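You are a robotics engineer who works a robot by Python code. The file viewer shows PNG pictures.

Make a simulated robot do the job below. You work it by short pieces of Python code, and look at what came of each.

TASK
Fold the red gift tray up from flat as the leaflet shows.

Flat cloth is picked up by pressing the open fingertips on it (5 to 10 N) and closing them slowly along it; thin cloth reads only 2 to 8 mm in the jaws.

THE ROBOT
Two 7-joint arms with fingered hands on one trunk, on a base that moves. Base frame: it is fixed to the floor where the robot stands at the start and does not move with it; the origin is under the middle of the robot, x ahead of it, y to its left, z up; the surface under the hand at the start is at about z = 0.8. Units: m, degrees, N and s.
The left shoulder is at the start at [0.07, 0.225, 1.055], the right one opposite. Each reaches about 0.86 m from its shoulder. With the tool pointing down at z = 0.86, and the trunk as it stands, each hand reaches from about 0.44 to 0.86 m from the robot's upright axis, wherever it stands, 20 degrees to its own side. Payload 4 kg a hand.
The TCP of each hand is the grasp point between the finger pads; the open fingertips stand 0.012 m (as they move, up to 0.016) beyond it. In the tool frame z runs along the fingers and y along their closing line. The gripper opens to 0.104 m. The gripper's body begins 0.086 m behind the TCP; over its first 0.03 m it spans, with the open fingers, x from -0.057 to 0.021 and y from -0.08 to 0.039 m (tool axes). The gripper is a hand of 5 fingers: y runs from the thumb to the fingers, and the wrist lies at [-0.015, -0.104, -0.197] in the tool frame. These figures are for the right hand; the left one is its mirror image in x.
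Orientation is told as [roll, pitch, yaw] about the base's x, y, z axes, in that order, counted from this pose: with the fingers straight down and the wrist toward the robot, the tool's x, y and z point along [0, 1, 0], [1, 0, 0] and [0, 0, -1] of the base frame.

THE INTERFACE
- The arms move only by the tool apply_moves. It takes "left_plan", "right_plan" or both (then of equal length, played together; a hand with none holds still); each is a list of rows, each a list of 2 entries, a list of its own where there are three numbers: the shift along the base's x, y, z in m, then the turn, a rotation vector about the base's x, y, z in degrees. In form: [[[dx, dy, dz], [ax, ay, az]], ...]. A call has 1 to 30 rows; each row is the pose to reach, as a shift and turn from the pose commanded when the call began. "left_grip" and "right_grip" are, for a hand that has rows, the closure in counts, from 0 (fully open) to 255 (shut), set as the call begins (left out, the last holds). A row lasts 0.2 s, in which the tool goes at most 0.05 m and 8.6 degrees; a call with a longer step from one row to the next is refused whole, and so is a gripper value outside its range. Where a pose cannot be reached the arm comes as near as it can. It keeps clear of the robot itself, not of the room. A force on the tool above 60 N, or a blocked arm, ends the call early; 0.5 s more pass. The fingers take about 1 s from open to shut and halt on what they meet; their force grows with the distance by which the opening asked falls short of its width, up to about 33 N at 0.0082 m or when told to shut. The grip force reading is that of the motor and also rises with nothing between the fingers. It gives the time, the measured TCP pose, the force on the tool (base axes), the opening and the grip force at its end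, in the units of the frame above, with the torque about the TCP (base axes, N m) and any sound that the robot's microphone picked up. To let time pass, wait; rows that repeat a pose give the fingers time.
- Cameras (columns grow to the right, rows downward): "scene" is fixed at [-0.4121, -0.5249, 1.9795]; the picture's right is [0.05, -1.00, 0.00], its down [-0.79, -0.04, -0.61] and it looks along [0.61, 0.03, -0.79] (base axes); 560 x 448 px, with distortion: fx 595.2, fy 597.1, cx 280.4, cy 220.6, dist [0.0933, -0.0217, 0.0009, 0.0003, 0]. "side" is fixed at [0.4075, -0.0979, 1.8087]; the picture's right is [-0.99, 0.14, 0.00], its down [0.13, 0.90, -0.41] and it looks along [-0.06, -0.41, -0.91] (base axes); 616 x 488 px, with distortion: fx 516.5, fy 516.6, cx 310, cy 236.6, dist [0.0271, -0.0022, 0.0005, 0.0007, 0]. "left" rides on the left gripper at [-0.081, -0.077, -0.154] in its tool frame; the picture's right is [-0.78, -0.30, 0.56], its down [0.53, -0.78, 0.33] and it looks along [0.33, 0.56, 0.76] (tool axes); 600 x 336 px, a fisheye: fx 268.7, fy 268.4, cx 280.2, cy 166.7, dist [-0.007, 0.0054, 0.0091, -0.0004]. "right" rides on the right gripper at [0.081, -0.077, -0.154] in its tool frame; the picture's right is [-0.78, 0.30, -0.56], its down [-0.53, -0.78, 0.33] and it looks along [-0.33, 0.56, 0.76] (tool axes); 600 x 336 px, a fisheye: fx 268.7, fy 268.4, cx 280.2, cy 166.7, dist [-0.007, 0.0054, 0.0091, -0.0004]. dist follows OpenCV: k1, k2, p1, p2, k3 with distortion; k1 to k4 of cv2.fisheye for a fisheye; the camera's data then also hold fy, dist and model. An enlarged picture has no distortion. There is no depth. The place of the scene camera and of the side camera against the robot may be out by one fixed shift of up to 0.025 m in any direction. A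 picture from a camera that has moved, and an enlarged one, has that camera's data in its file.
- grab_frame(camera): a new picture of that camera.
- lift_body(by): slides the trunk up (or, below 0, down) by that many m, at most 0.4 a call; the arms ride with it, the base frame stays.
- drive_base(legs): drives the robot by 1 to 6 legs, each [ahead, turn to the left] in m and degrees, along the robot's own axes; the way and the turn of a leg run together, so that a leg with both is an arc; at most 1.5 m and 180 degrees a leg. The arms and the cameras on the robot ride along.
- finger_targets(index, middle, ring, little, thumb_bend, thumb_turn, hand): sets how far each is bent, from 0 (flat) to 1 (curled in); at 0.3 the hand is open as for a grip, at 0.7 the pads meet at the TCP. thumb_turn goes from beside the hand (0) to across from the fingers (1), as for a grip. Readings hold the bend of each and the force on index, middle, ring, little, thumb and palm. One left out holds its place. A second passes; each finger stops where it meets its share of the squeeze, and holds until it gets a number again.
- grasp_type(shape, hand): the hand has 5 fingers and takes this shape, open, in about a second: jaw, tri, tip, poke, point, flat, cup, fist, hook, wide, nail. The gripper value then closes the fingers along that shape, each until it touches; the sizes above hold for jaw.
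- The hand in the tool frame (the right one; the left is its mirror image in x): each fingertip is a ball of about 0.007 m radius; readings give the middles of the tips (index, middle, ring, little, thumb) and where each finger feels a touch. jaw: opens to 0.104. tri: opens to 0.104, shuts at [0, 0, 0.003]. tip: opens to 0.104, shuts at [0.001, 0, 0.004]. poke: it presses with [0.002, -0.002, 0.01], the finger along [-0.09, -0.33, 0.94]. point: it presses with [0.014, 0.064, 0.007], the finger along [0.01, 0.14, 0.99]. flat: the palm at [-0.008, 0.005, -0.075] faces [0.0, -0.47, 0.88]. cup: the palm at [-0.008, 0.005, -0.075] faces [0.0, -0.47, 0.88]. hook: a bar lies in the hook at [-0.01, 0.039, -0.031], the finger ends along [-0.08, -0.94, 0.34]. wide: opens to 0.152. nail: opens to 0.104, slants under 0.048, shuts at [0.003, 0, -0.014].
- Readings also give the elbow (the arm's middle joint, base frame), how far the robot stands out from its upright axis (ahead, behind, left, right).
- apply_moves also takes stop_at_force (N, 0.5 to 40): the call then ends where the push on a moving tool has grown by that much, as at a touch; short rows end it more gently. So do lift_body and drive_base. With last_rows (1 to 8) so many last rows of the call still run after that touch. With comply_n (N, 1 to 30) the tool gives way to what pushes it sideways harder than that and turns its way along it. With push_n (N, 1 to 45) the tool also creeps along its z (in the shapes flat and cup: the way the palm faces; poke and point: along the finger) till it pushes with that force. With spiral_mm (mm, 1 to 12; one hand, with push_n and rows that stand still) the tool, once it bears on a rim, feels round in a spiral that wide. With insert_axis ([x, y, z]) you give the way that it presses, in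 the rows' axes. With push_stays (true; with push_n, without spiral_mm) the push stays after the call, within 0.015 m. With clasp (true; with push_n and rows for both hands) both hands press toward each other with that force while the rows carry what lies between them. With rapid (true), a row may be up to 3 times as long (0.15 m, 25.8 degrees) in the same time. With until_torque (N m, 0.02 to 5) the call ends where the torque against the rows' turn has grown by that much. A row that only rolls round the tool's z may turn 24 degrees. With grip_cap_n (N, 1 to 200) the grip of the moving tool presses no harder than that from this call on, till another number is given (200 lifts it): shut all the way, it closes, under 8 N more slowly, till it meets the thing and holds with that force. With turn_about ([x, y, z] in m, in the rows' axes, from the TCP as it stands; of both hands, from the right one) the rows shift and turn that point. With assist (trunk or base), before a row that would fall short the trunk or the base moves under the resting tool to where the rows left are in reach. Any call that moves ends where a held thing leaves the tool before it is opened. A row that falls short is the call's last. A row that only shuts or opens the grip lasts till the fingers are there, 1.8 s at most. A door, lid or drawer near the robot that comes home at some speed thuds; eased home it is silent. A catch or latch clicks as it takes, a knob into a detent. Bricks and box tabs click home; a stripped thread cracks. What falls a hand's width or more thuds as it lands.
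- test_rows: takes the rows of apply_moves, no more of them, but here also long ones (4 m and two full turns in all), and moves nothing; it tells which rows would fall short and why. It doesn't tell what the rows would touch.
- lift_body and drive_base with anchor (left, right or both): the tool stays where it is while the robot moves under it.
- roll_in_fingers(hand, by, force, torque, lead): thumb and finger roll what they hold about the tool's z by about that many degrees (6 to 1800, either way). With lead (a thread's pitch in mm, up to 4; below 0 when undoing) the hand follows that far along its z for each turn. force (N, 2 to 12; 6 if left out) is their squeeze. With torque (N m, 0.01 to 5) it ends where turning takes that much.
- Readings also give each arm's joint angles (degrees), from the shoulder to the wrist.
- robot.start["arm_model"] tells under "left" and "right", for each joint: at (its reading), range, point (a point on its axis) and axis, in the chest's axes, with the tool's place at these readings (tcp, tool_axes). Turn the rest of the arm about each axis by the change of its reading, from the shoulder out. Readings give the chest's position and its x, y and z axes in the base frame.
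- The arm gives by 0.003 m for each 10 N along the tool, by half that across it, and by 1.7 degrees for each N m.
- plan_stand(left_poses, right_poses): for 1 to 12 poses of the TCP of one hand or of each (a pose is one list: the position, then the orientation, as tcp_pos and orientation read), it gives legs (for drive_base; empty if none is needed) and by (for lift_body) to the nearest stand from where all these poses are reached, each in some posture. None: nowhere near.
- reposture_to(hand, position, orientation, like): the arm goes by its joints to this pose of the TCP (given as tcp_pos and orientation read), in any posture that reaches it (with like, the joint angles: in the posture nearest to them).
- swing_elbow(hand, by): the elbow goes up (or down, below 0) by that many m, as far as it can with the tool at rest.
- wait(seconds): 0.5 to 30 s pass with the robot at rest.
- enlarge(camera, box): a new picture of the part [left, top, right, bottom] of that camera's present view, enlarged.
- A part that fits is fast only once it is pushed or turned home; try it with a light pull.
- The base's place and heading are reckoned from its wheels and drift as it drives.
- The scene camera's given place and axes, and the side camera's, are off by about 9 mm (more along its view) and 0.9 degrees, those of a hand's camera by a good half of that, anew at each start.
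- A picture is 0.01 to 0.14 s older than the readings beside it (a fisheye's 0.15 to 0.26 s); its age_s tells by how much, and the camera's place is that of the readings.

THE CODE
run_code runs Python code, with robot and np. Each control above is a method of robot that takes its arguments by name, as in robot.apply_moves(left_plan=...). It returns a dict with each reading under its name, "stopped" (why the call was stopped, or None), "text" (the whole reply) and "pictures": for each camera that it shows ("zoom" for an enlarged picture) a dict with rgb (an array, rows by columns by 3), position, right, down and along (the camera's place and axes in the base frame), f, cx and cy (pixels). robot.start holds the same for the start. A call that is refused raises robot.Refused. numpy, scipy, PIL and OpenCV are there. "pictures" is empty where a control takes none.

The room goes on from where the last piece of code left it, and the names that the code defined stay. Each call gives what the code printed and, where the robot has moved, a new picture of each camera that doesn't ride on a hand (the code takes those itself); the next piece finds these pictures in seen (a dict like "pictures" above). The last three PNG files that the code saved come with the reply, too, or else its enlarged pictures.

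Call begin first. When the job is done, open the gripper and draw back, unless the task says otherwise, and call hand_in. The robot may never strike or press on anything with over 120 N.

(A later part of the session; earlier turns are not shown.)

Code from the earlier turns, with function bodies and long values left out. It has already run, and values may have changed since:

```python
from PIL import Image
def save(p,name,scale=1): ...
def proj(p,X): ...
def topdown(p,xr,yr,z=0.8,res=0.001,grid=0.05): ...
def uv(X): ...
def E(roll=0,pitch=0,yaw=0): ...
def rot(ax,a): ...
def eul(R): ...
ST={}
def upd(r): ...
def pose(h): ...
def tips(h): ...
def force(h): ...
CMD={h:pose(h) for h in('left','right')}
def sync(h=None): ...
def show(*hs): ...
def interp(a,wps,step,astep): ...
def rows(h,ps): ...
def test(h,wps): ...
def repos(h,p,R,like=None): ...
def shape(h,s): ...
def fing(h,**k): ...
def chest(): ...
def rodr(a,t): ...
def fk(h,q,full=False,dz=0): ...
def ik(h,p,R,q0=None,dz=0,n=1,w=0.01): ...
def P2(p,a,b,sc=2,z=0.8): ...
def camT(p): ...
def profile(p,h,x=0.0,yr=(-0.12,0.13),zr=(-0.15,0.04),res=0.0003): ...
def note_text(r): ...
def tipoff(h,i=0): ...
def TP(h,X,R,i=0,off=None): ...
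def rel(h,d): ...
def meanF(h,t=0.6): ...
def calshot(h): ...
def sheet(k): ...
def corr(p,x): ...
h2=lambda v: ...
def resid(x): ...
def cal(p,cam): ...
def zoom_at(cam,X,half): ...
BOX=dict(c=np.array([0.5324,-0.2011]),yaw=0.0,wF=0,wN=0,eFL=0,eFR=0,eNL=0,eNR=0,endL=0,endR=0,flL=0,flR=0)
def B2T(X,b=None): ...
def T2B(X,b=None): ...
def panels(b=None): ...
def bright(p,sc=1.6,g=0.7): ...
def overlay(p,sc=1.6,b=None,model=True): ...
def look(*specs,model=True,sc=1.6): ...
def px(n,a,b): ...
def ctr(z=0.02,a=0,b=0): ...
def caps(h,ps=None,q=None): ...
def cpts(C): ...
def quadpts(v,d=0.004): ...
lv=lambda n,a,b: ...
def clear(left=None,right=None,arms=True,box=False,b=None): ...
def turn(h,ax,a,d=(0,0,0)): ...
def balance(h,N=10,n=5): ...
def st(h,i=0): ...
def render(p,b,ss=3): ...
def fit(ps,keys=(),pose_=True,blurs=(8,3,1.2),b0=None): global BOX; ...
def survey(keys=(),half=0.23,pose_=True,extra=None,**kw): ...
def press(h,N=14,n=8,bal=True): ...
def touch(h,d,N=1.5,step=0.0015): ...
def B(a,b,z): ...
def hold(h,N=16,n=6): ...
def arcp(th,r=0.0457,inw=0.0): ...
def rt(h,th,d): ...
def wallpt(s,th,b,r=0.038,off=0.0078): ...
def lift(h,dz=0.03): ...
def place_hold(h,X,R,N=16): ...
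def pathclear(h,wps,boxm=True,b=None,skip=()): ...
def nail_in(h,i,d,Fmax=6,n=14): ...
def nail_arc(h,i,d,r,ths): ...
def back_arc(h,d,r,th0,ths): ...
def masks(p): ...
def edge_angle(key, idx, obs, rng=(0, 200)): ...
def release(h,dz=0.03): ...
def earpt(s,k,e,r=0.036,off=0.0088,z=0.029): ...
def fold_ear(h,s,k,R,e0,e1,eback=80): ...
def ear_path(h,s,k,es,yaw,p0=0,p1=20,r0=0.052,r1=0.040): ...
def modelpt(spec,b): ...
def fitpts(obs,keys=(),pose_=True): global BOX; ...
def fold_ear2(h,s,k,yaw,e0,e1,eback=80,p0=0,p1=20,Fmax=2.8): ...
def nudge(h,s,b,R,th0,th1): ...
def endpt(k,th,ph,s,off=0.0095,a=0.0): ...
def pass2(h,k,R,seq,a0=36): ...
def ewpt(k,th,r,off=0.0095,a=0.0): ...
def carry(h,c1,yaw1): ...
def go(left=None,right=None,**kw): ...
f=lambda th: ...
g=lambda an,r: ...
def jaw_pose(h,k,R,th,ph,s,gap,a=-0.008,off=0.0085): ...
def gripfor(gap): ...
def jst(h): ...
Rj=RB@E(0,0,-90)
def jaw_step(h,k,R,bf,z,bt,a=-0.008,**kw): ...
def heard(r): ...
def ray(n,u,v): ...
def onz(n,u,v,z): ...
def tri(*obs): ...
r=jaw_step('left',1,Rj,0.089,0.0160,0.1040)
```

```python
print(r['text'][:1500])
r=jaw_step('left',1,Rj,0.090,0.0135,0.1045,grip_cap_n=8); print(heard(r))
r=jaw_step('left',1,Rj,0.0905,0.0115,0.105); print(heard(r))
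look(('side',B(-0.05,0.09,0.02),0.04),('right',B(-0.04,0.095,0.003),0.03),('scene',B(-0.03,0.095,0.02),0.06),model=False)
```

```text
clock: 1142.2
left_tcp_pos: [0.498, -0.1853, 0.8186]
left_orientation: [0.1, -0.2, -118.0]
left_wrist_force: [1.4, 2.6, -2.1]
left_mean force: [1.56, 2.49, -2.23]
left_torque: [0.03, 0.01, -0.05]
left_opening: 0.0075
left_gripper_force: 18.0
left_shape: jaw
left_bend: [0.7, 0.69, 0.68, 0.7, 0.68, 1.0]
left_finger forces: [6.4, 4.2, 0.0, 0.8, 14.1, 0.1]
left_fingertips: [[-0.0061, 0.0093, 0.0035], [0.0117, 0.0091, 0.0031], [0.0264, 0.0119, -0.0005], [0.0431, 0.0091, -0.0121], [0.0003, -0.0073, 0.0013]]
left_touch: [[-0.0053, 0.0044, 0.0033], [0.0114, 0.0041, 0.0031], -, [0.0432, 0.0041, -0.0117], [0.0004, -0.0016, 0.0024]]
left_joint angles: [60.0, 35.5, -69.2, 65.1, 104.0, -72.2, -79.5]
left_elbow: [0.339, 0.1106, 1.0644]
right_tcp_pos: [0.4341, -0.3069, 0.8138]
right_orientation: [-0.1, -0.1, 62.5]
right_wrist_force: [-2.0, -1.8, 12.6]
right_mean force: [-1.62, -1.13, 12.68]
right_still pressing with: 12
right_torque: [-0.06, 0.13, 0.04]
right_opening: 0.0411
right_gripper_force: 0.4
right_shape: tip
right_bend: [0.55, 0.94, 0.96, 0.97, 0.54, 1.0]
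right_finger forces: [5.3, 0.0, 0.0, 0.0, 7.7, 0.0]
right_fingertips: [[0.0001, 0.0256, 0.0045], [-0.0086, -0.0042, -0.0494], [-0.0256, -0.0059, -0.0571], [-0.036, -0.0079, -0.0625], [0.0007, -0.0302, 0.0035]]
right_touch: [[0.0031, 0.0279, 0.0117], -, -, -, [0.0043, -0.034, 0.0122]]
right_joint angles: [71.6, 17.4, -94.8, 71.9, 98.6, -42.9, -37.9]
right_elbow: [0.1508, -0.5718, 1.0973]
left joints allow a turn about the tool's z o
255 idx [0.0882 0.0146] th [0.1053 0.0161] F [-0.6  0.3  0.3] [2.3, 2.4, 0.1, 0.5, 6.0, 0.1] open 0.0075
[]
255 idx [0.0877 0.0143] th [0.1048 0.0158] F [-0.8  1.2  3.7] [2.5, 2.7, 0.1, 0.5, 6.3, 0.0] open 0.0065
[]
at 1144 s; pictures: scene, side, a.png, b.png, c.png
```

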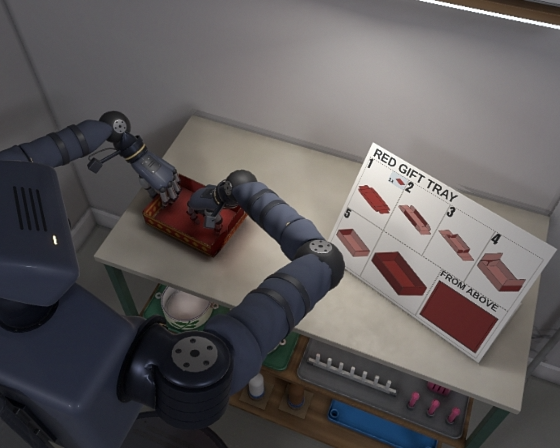

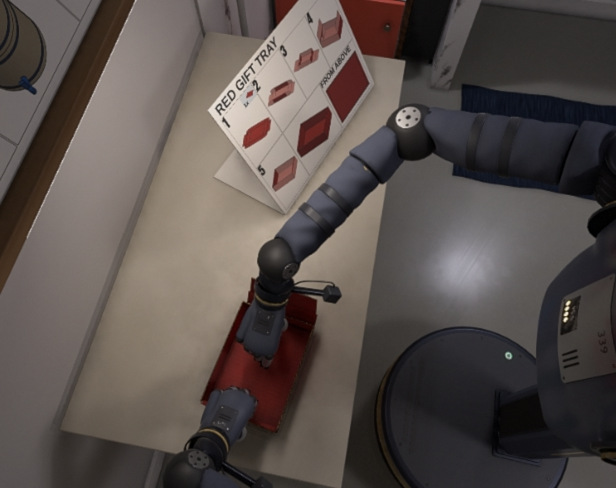

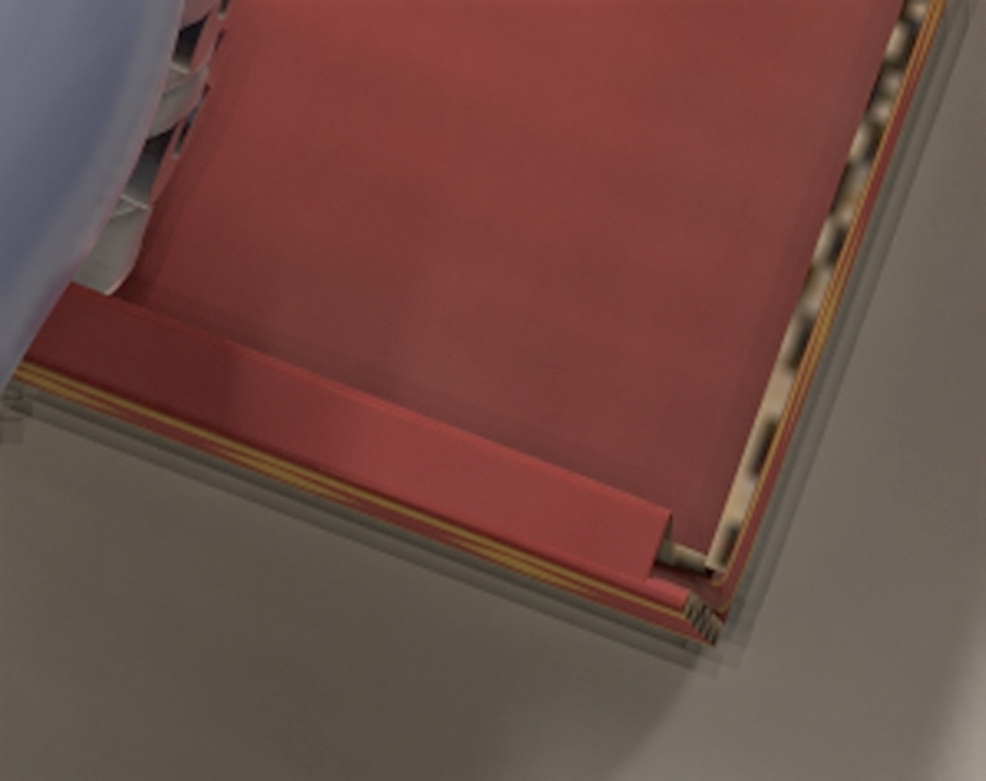

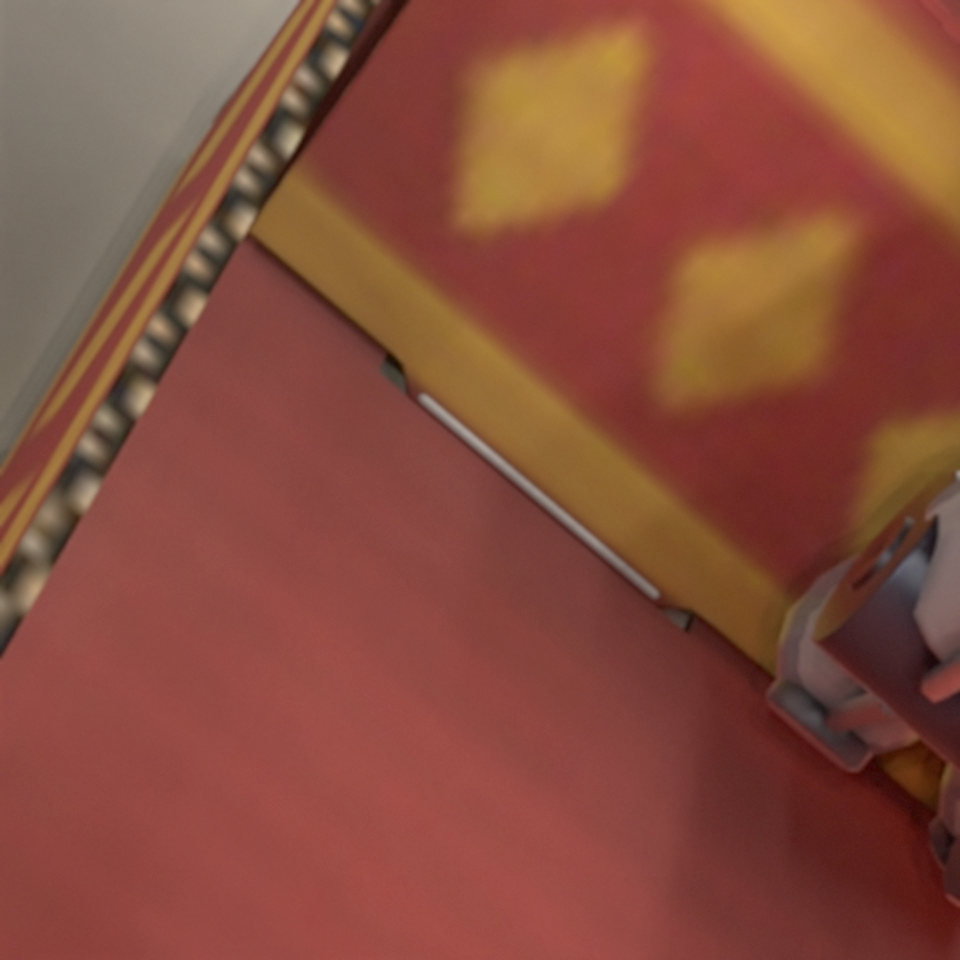

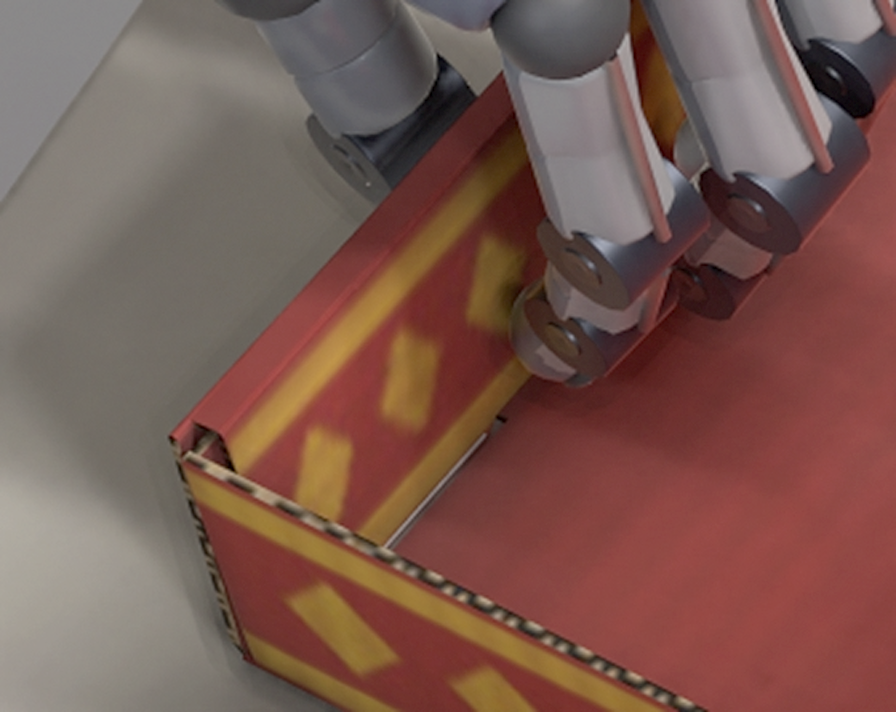

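```python
print(r['text'][1400:]); print(list(r.keys()))
look(('scene',B(-0.03,0.095,0.003),0.018),('scene',B(0.045,0.095,0.003),0.03),('right',B(0.04,0.095,0.003),0.04),model=False)
```

```text
9, -37.8]
right_elbow: [0.1508, -0.5718, 1.0973]
left joints allow a turn about the tool's z of: [100.0, -230.0]
trunk travel left (down, up): [-0.694, 0.246]
robot x, y, heading: [-0.0953, -0.1546, -20.4]
stands out: [0.645, 0.27, 0.475, 0.375]
chest position: [-0.0982, -0.1551, 1.1975]
chest axes: [[0.9382, -0.346, 0.0016], [0.346, 0.9382, 0.0002], [-0.0016, 0.0004, 1.0]]
['stopped', 'text', 'clock', 'left_tcp_pos', 'left_orientation', 'left_wrist_force', 'left_mean force', 'left_torque', 'left_opening', 'left_gripper_force', 'left_shape', 'left_bend', 'left_finger forces', 'left_fingertips', 'left_touch', 'left_joint angles', 'left_elbow', 'right_tcp_pos', 'right_orientation', 'right_wrist_force', 'right_mean force', 'right_still pressing with', 'right_torque', 'right_opening', 'right_gripper_force', 'right_shape', 'right_bend', 'right_finger forces', 'right_fingertips', 'right_touch', 'right_joint angles', 'right_elbow', "left joints allow a turn about the tool's z of", 'trunk travel left (down, up)', 'robot x, y, heading', 'stands out', 'chest position', 'chest axes', 'pictures']
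at 1144 s; pictures: a.png, b.png, c.png
```

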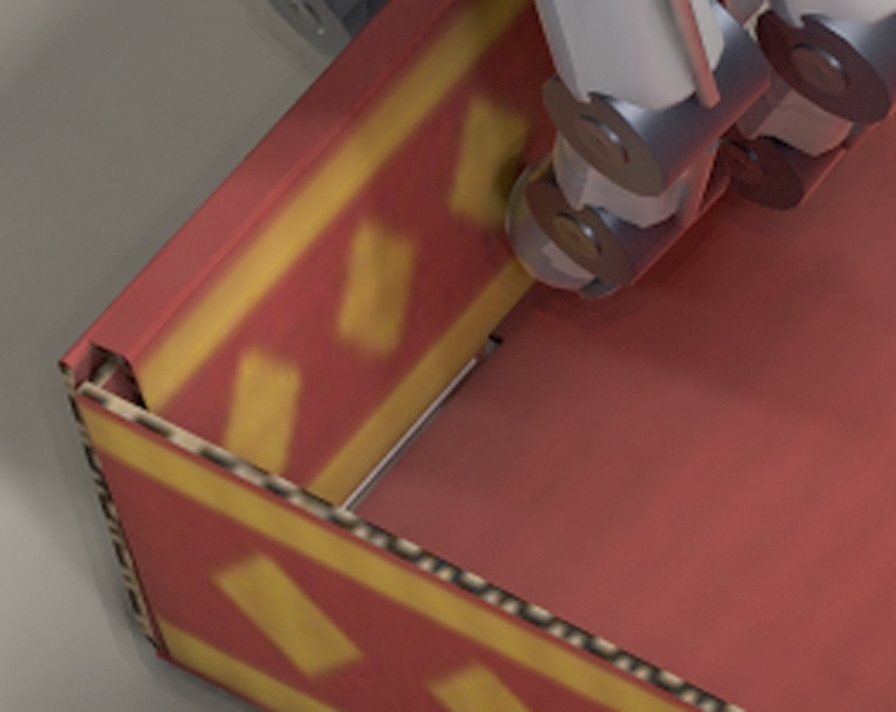

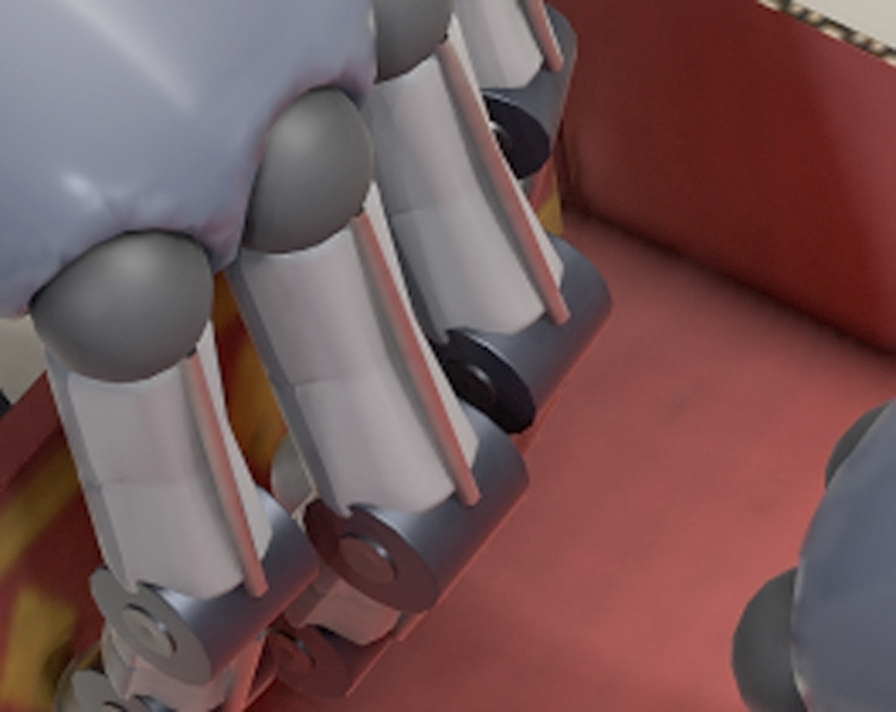

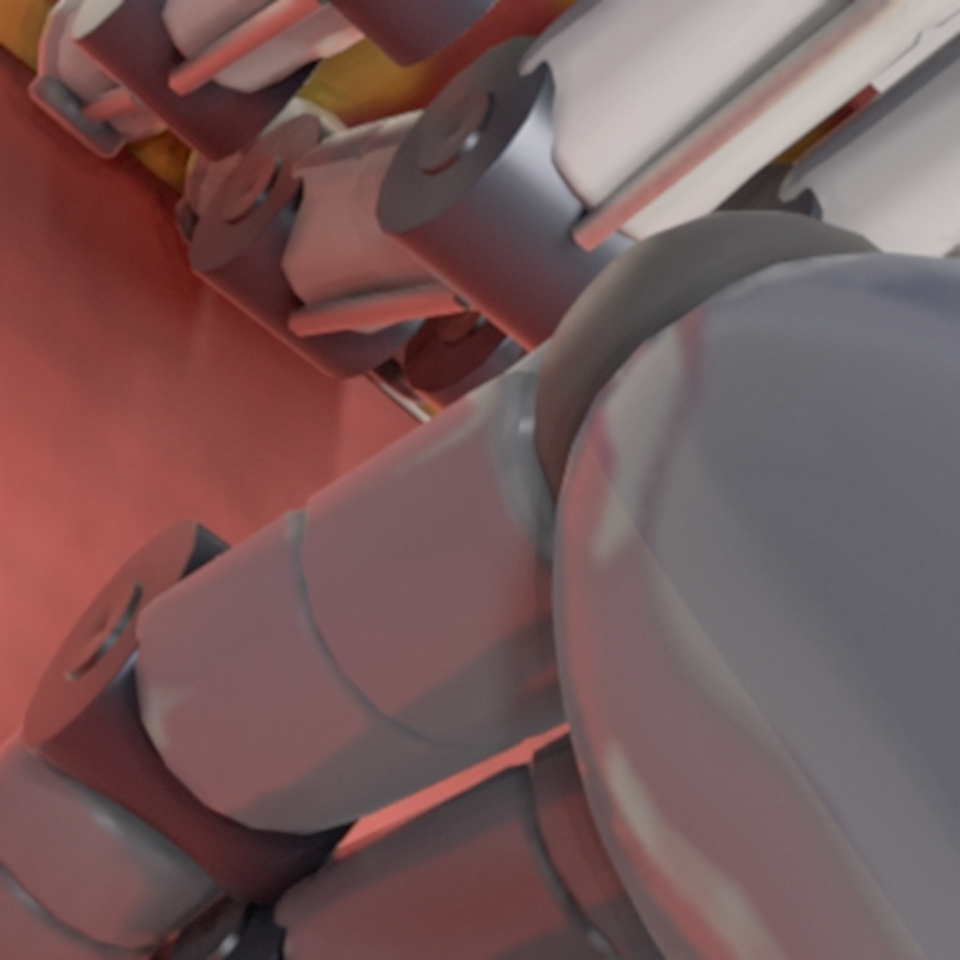

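```python
look(('side',B(-0.062,0.095,0.03),0.03),('scene',B(-0.055,0.095,0.025),0.03),model=False)
```

```text
at 1144 s; pictures: a.png, b.png
```

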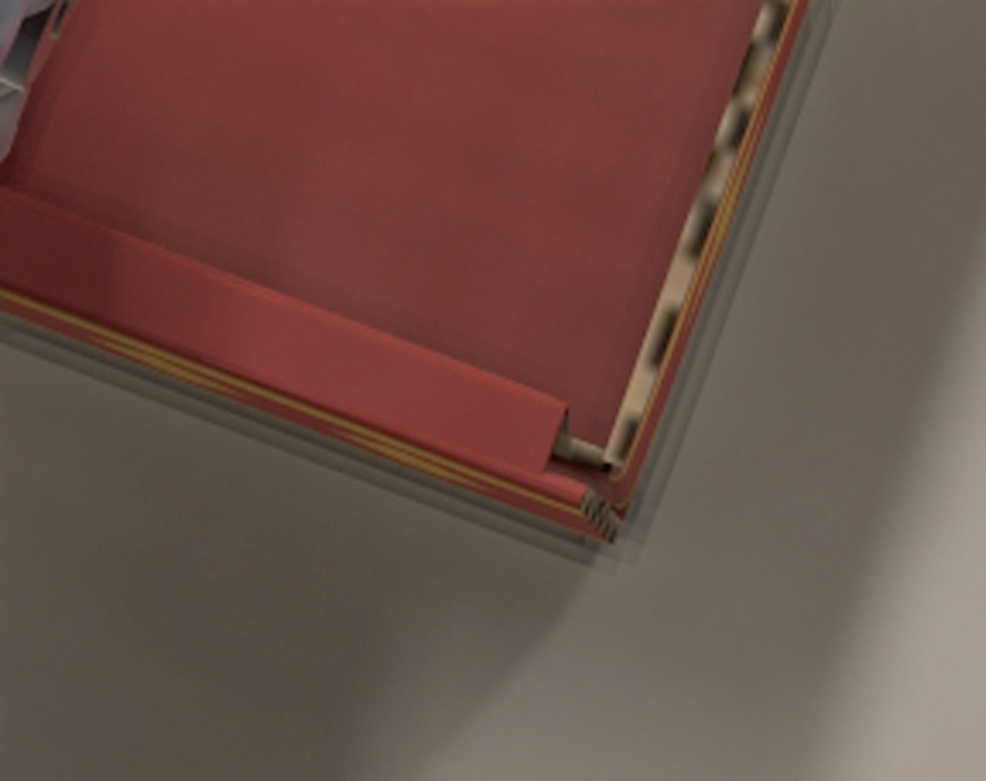

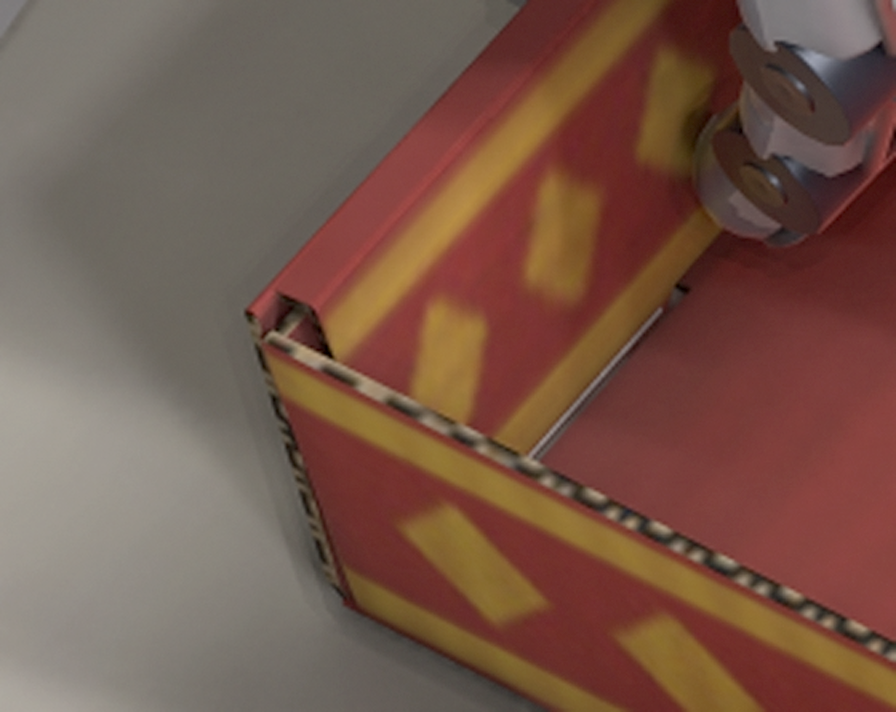

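```python
print('strip inner',tri(('a',567,403),('b',313,305)))
print('strip outer',tri(('a',544,473),('b',279,293)))
print('wall top',tri(('a',586,497),('b',248,313)))
print('slot corner',onz('b',689,291,0.0015))
for z in (0.0007,0.0015,0.0024): print('tab',onz('b',660,311,z))
```

```text
strip inner (array([-0.0689,  0.095 ,  0.0484]), array([0., 0.]))
strip outer (array([-0.0688,  0.0997,  0.0469]), array([0.0001, 0.0001]))
wall top (array([-0.0724,  0.1004,  0.0475]), array([0., 0.]))
slot corner [-0.02363409  0.09338108  0.0015    ]
tab [-0.02672423  0.09482422  0.0007    ]
tab [-0.0271568   0.09433572  0.0015    ]
tab [-0.02764345  0.09378617  0.0024    ]
at 1144 s; pictures: none, as the robot has not moved
```

```python
r=jaw_step('left',1,Rj,0.0908,0.009,0.1053); print(heard(r))
look(('right',B(-0.04,0.095,0.003),0.03),model=False); Image.open('a.png').save('p1.png')
r=jaw_step('left',1,Rj,0.0870,0.0115,0.1085); print(heard(r))
r=jaw_step('left',1,Rj,0.083,0.0135,0.1125); print(heard(r))
look(('side',B(-0.062,0.095,0.03),0.03),('right',B(-0.04,0.095,0.003),0.03),model=False)
```

```text
255 idx [0.0881 0.0117] th [0.1052 0.0132] F [-1.6  0.1  5.1] [2.6, 3.3, 0.0, 0.3, 6.7, 0.0] open 0.0068
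[]
  ! ['heard: click, click']
238 idx [0.0875 0.0122] th [0.107  0.0127] F [-0.5 -1.2 -0.1] [0.6, 1.1, 0.1, 0.1, 1.6, 0.1] open 0.0081
['heard: click, click']
218 idx [0.0827 0.0125] th [0.1125 0.0138] F [-0.4  0.1 -0.8] [0.1, 0.0, 0.0, 0.0, 0.0, 0.0] open 0.0155
[]
at 1148 s; pictures: scene, side, p1.png, a.png, b.png
```

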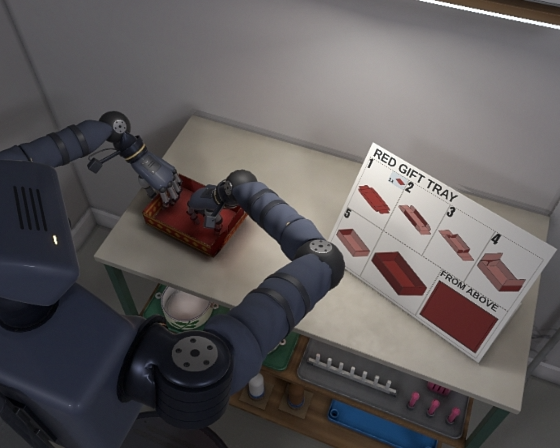

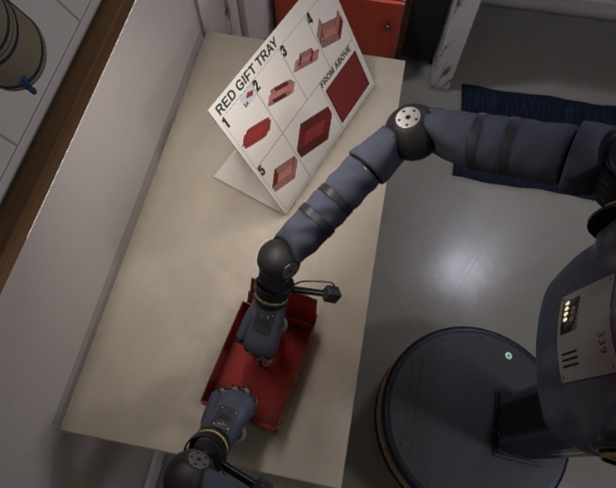

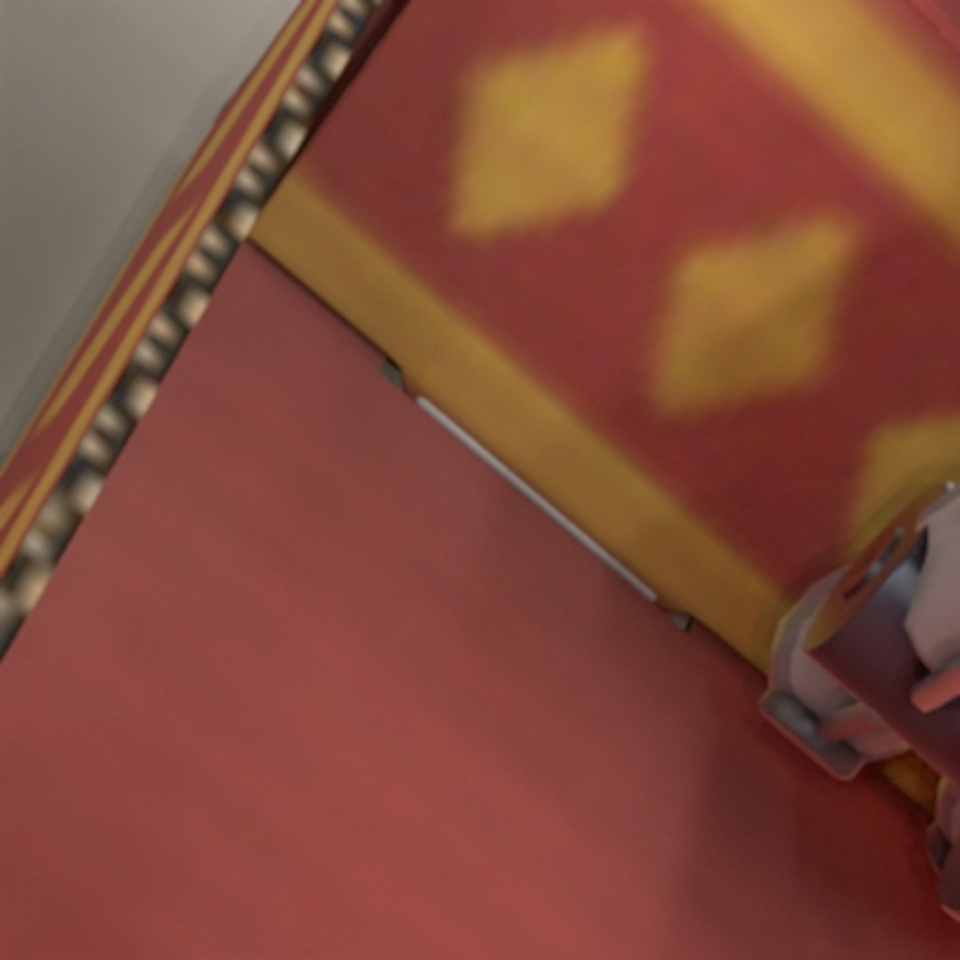

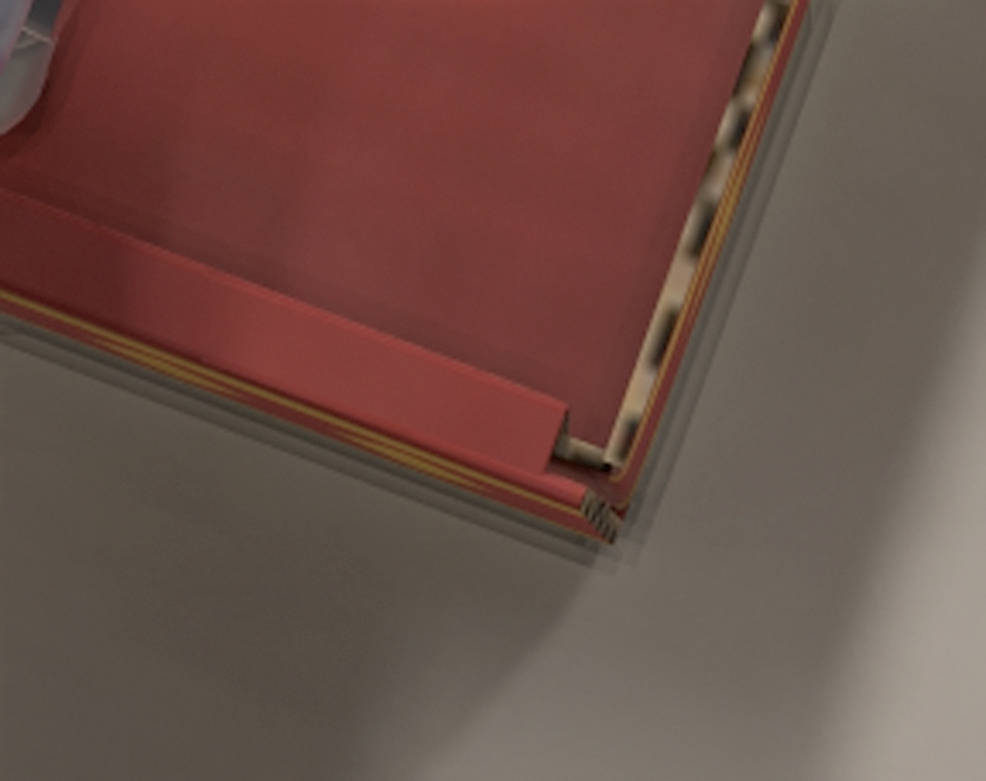

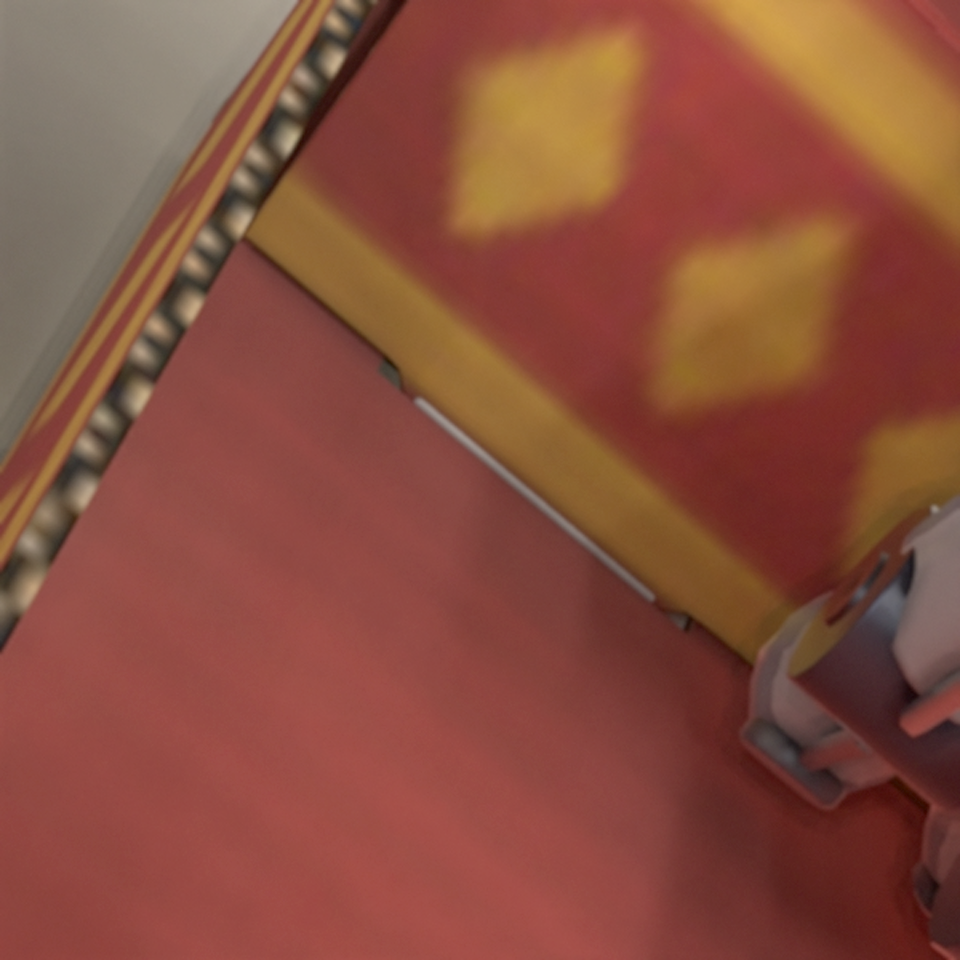

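```python
BOX['endL']=90; BOX['flL']=180
go(left=[rel('left',(0,0,0.075))],left_grip=190,step=0.008,hold=1); sync('left')
release('right',0.03)
go(right=[rel('right',(0,0,0.09))],step=0.015,hold=1); sync('right')
print(T2B(CMD['left'][0]),T2B(CMD['right'][0]))
look(('side',ctr(0.02),0.17),('scene',ctr(0.02),0.17))
```

```text
[-0.00753835  0.09709111  0.0926    ] [-0.00871135 -0.04169327  0.1346    ]
at 1154 s; pictures: scene, side, a.png, b.png
```

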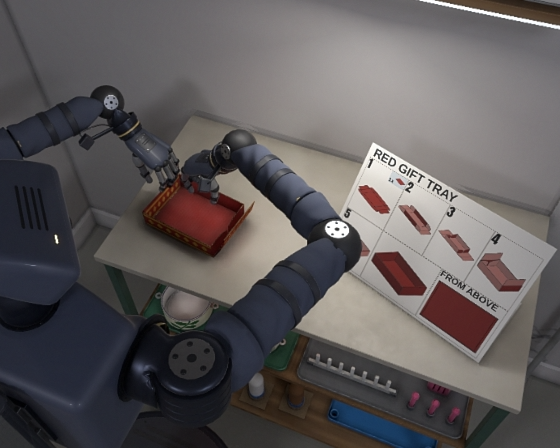

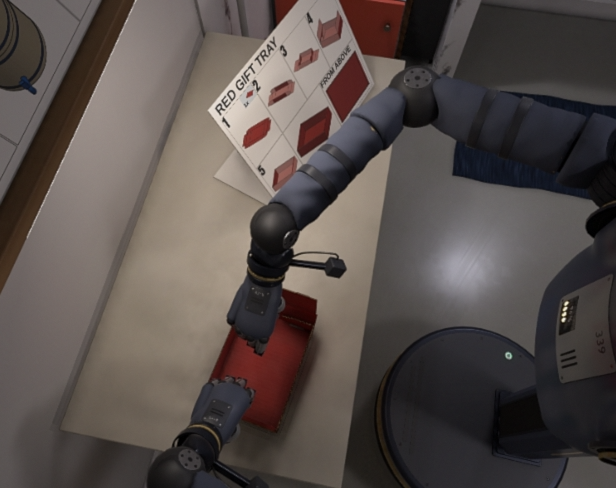

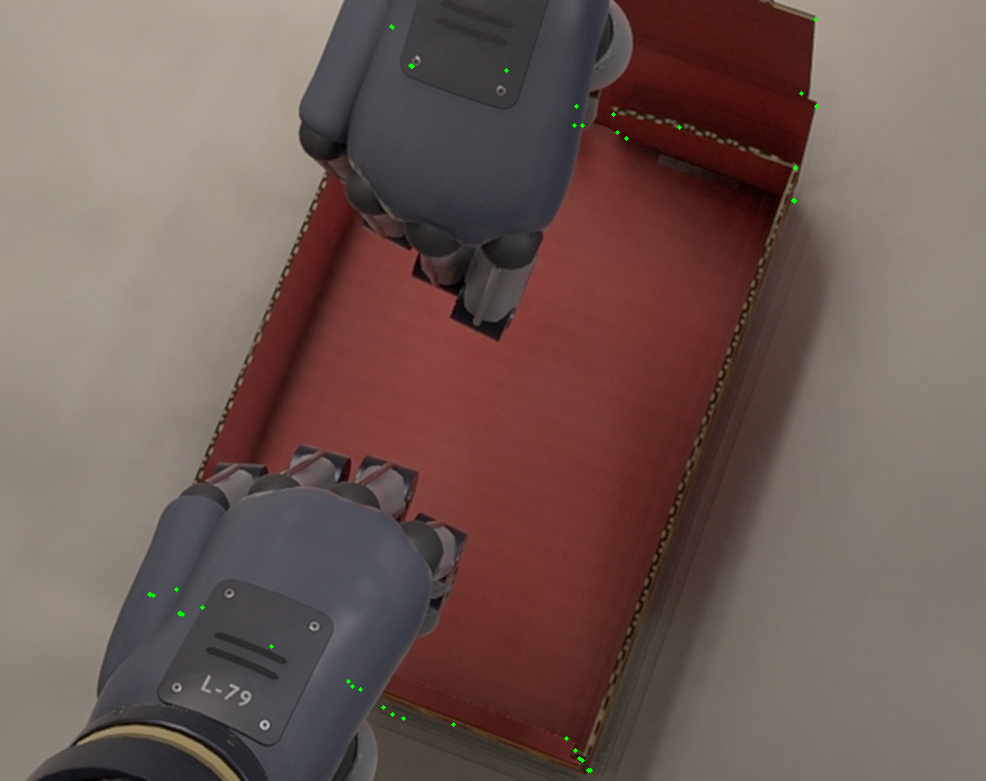

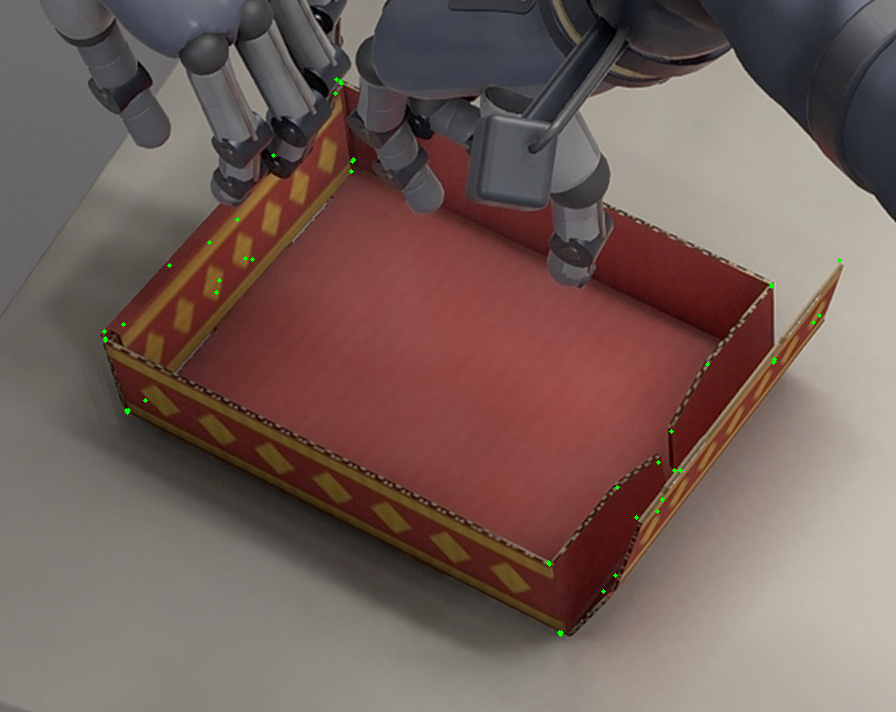

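```python
RB=rot('z',BOX['yaw'])
Rp=RB@E(0,22,35)
off=np.array([0.014,0.064,0.0])
for th,ph,s in [(63,11,0.037),(75,15,0.037),(90,20,0.037),(90,60,0.034),(90,90,0.031),(90,120,0.028),(90,150,0.025)]:
    X=endpt(-1,th,ph,s,off=0.0085); ps=TP('right',X,Rp,off=off); s_=ik('right',*ps)[0]
    print(th,ph,T2B(X).round(3),s_[1:4])
```

```text
63 11 [-0.    -0.141  0.082] (np.float64(0.0), 40, array([ 80.,  36., -90., 102.,  71., -75.,  41.]))
75 15 [-0.    -0.121  0.09 ] (np.float64(0.0), 40, array([ 82.,  32., -91., 101.,  72., -75.,  43.]))
90 20 [-0.    -0.094  0.092] (np.float64(0.0), 40, array([ 83.,  28., -92.,  98.,  73., -75.,  45.]))
90 60 [-0.    -0.072  0.079] (np.float64(0.0), 40, array([ 81.,  24., -92.,  95.,  71., -75.,  46.]))
90 90 [-0.    -0.065  0.062] (np.float64(0.0), 41, array([ 79.,  23., -91.,  93.,  69., -74.,  46.]))
90 120 [-0.    -0.067  0.046] (np.float64(0.0), 41, array([ 76.,  23., -91.,  93.,  66., -74.,  45.]))
90 150 [ 0.    -0.075  0.034] (np.float64(0.0), 41, array([ 74.,  24., -90.,  93.,  65., -74.,  44.]))
at 1154 s; pictures: none, as the robot has not moved
```

```python
W=[(B(-0.01,-0.10,0.15),CMD['right'][1])]
res=pathclear('right',W); assert res['leaf'][0]>0.02
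go(right=W,step=0.02,hold=1); sync('right')
shape('right','point'); upd(robot.wait(seconds=1.5)); sync('right'); print(ST['right_fingertips'])
X0=endpt(-1,63,11,0.037,off=0.025)
W=[TP('right',X0+[0,0,0.05],Rp),TP('right',X0,Rp)]
res=pathclear('right',W)
go(left=[rel('left',(0,0,0.02))],step=0.02); 
shape('left','tip'); upd(robot.wait(seconds=1.5)); sync('left')
go(left=[CMD['left']],left_grip=140,grip_cap_n=200,hold=5); print(ST['left_fingertips'])
```

```text
path right 5 jm 45 {'hand': (0.056, 'f0/palm', 0)}
[[0.0146, 0.0635, 0.0002], [-0.0111, -0.0069, -0.0587], [-0.0248, -0.0108, -0.0626], [-0.0364, -0.0102, -0.0664], [0.0175, 0.0309, -0.0273]]
path right 12 jm 40 {}
[[-0.0003, 0.0305, 0.0041], [0.0096, -0.0043, -0.0468], [0.0251, -0.0072, -0.0555], [0.0369, -0.0095, -0.0624], [-0.0006, -0.0315, 0.0032]]
at 1165 s; pictures: scene, side
```

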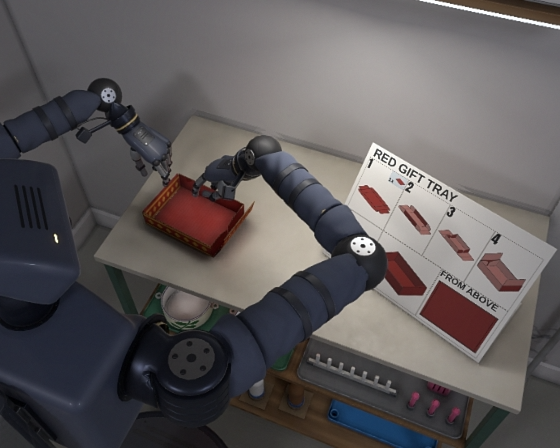

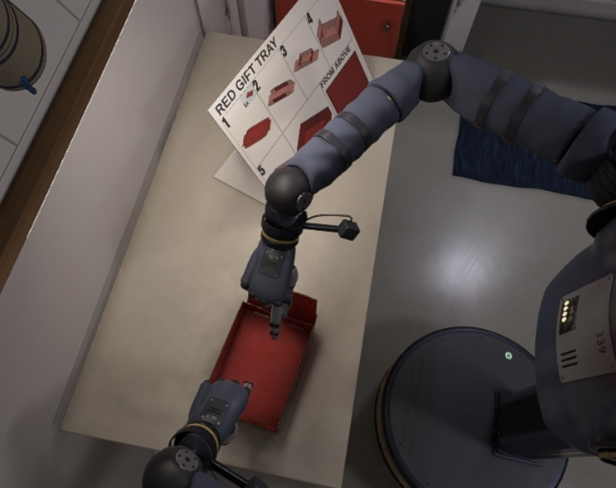

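```python
go(right=W,step=0.02,hold=1); sync('right'); st('right',0)
Rh=RB@E(0,-0.5,-90)
Xh=B(0.0,0.04,0.012)
res=pathclear('left',[((Xh[0],Xh[1],CMD['left'][0][2]),Rh),(Xh+[0,0,0.003],Rh)])
print(res)
place_hold('left',Xh,Rh,14); print(T2B(tips('left')).round(3))
look(('side',ctr(0.03,0,-0.06),0.12),('scene',ctr(0.03,0,-0.06),0.12))
```

```text
r tip [ 0.5061 -0.256   0.8782] F [-0.  -0.2  0.4] ff [0.0, 0.1, 0.0, 0.0, 0.0, 0.0] 
path left 11 jm 37 {'table': (0.003, 'thumb', 10), 'base': (0.002, 'thumb', 10), 'endL': (0.007, 'thumb', 10), 'flL': (0.004, 'thumb', 10)}
{'leaf': (0.333, 'f0', 10), 'hand': (0.135, 'palm/palm', 5), 'table': (0.003, np.str_('thumb'), 10), 'wall': (0.248, 'fore', 3), 'base': (0.002, 'thumb', 10), 'endL': (0.007, 'thumb', 10), 'flL': (0.004, 'thumb', 10)}
left holding [-0.9  1.7 11.8] [6.8, 0.0, 0.0, 0.0, 6.3, 0.0] 14
[[-0.001  0.008  0.009]
 [ 0.008  0.043  0.06 ]
 [ 0.024  0.046  0.069]
 [ 0.035  0.048  0.076]
 [-0.001  0.069  0.01 ]]
at 1177 s; pictures: scene, side, a.png, b.png
```

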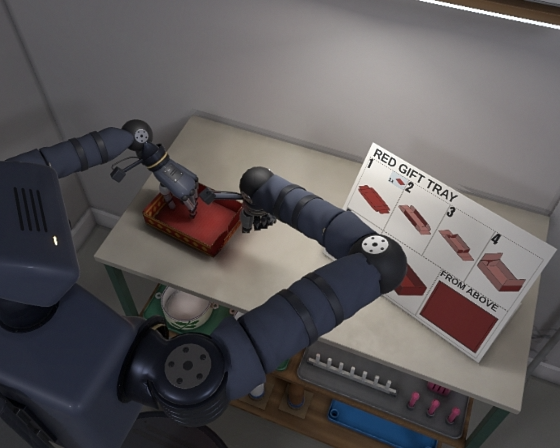

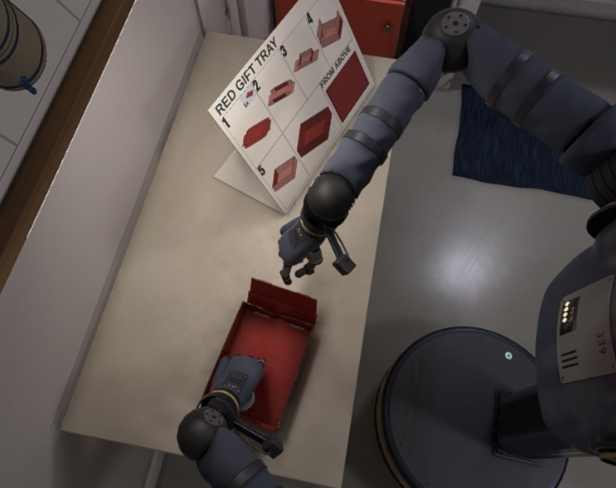

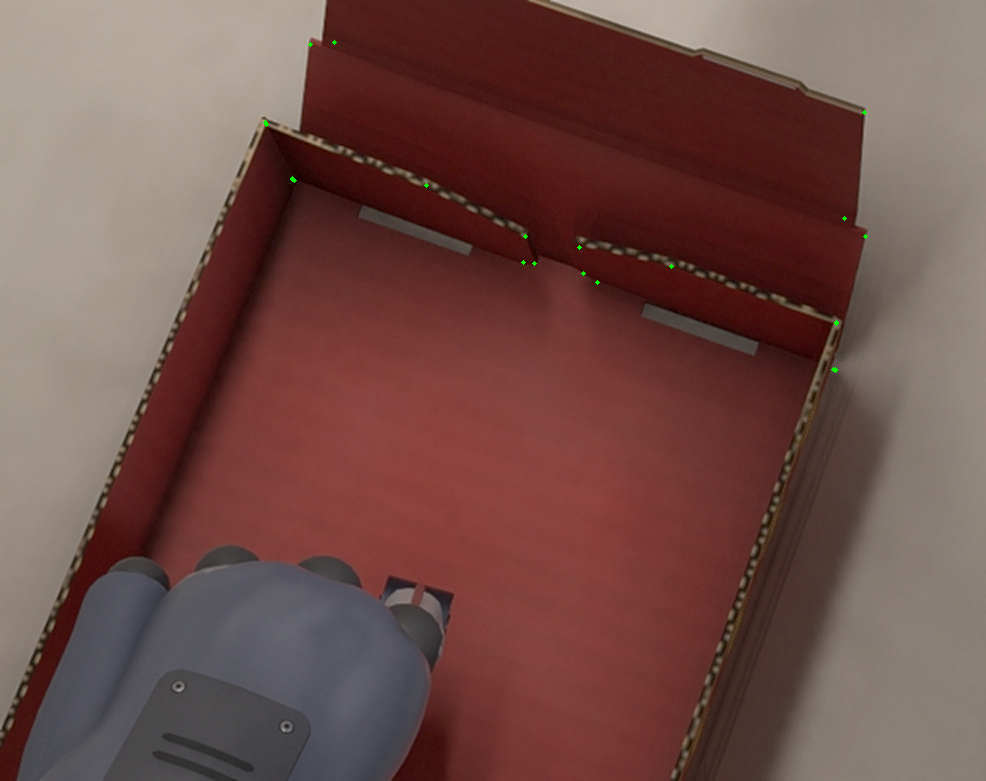

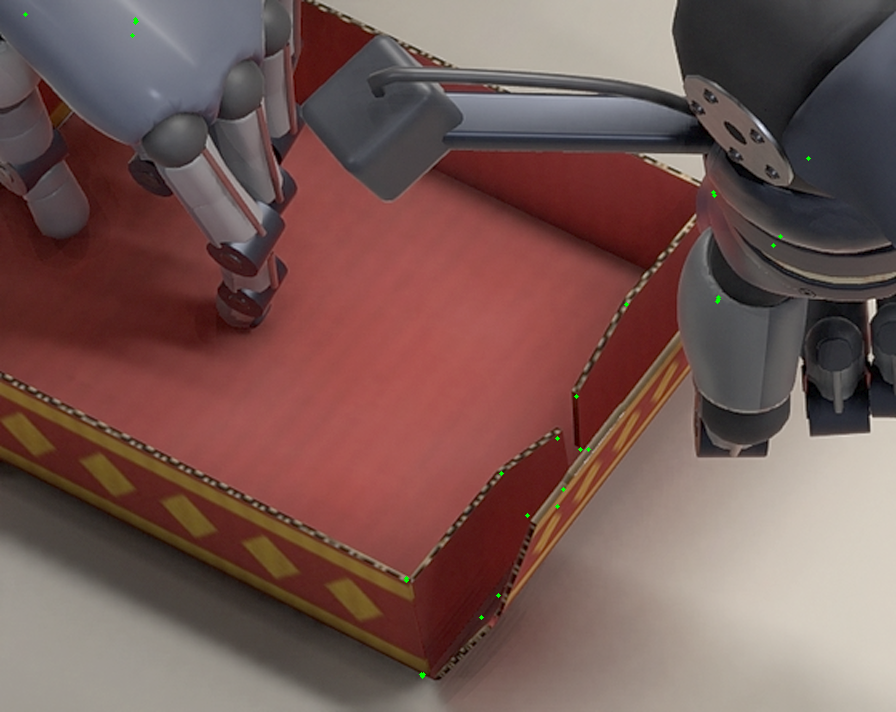

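```python
BOX['c']=B(0,-0.002,0)[:2].copy()
def sroll(s0,ab0,ab): return s0-0.0072*np.radians(ab-ab0)
seq=[(63,11),(76,23),(88,36),(90,50),(90,65),(90,80),(90,92)]
Wp=[TP('right',endpt(-1,th,ph,sroll(0.039,74,th+ph),off=0.0085),Rp) for th,ph in seq]
res=pathclear('right',Wp,boxm=False); assert res['hand'][0]>0.012
go(right=Wp[:3],step=0.003,hold=2); st('right',0); print(force('left').round(1))
look(('scene',ctr(0.04,0,-0.08),0.1)); Image.open('a.png').save('p1.png')
go(right=Wp[3:],step=0.003,hold=2); st('right',0); print(force('left').round(1))
look(('side',ctr(0.03,0,-0.06),0.12),('left',ctr(0.03,0,-0.08),0.12),model=False)
```

```text
path right 9 jm 40 {'hand': (0.053, 'f0/palm', 8), 'table': (0.053, 'f0', 8)}
r tip [ 0.5126 -0.1922  0.8879] F [ 0.  -1.2 -0.2] ff [0.9, 0.0, 0.0, 0.0, 0.1, 0.0] [[0.0194, 0.0677, 0.005], None, None, None, None]
[-0.1 -0.6 13.6]
r tip [ 0.5157 -0.1739  0.8613] F [-0.5  0.6  1.2] ff [1.3, 0.0, 0.0, 0.0, 0.1, 0.0] [[0.0188, 0.0695, 0.0045], None, None, None, None]
[-0.  -1.1 14.5]
at 1186 s; pictures: scene, side, p1.png, a.png, b.png
```

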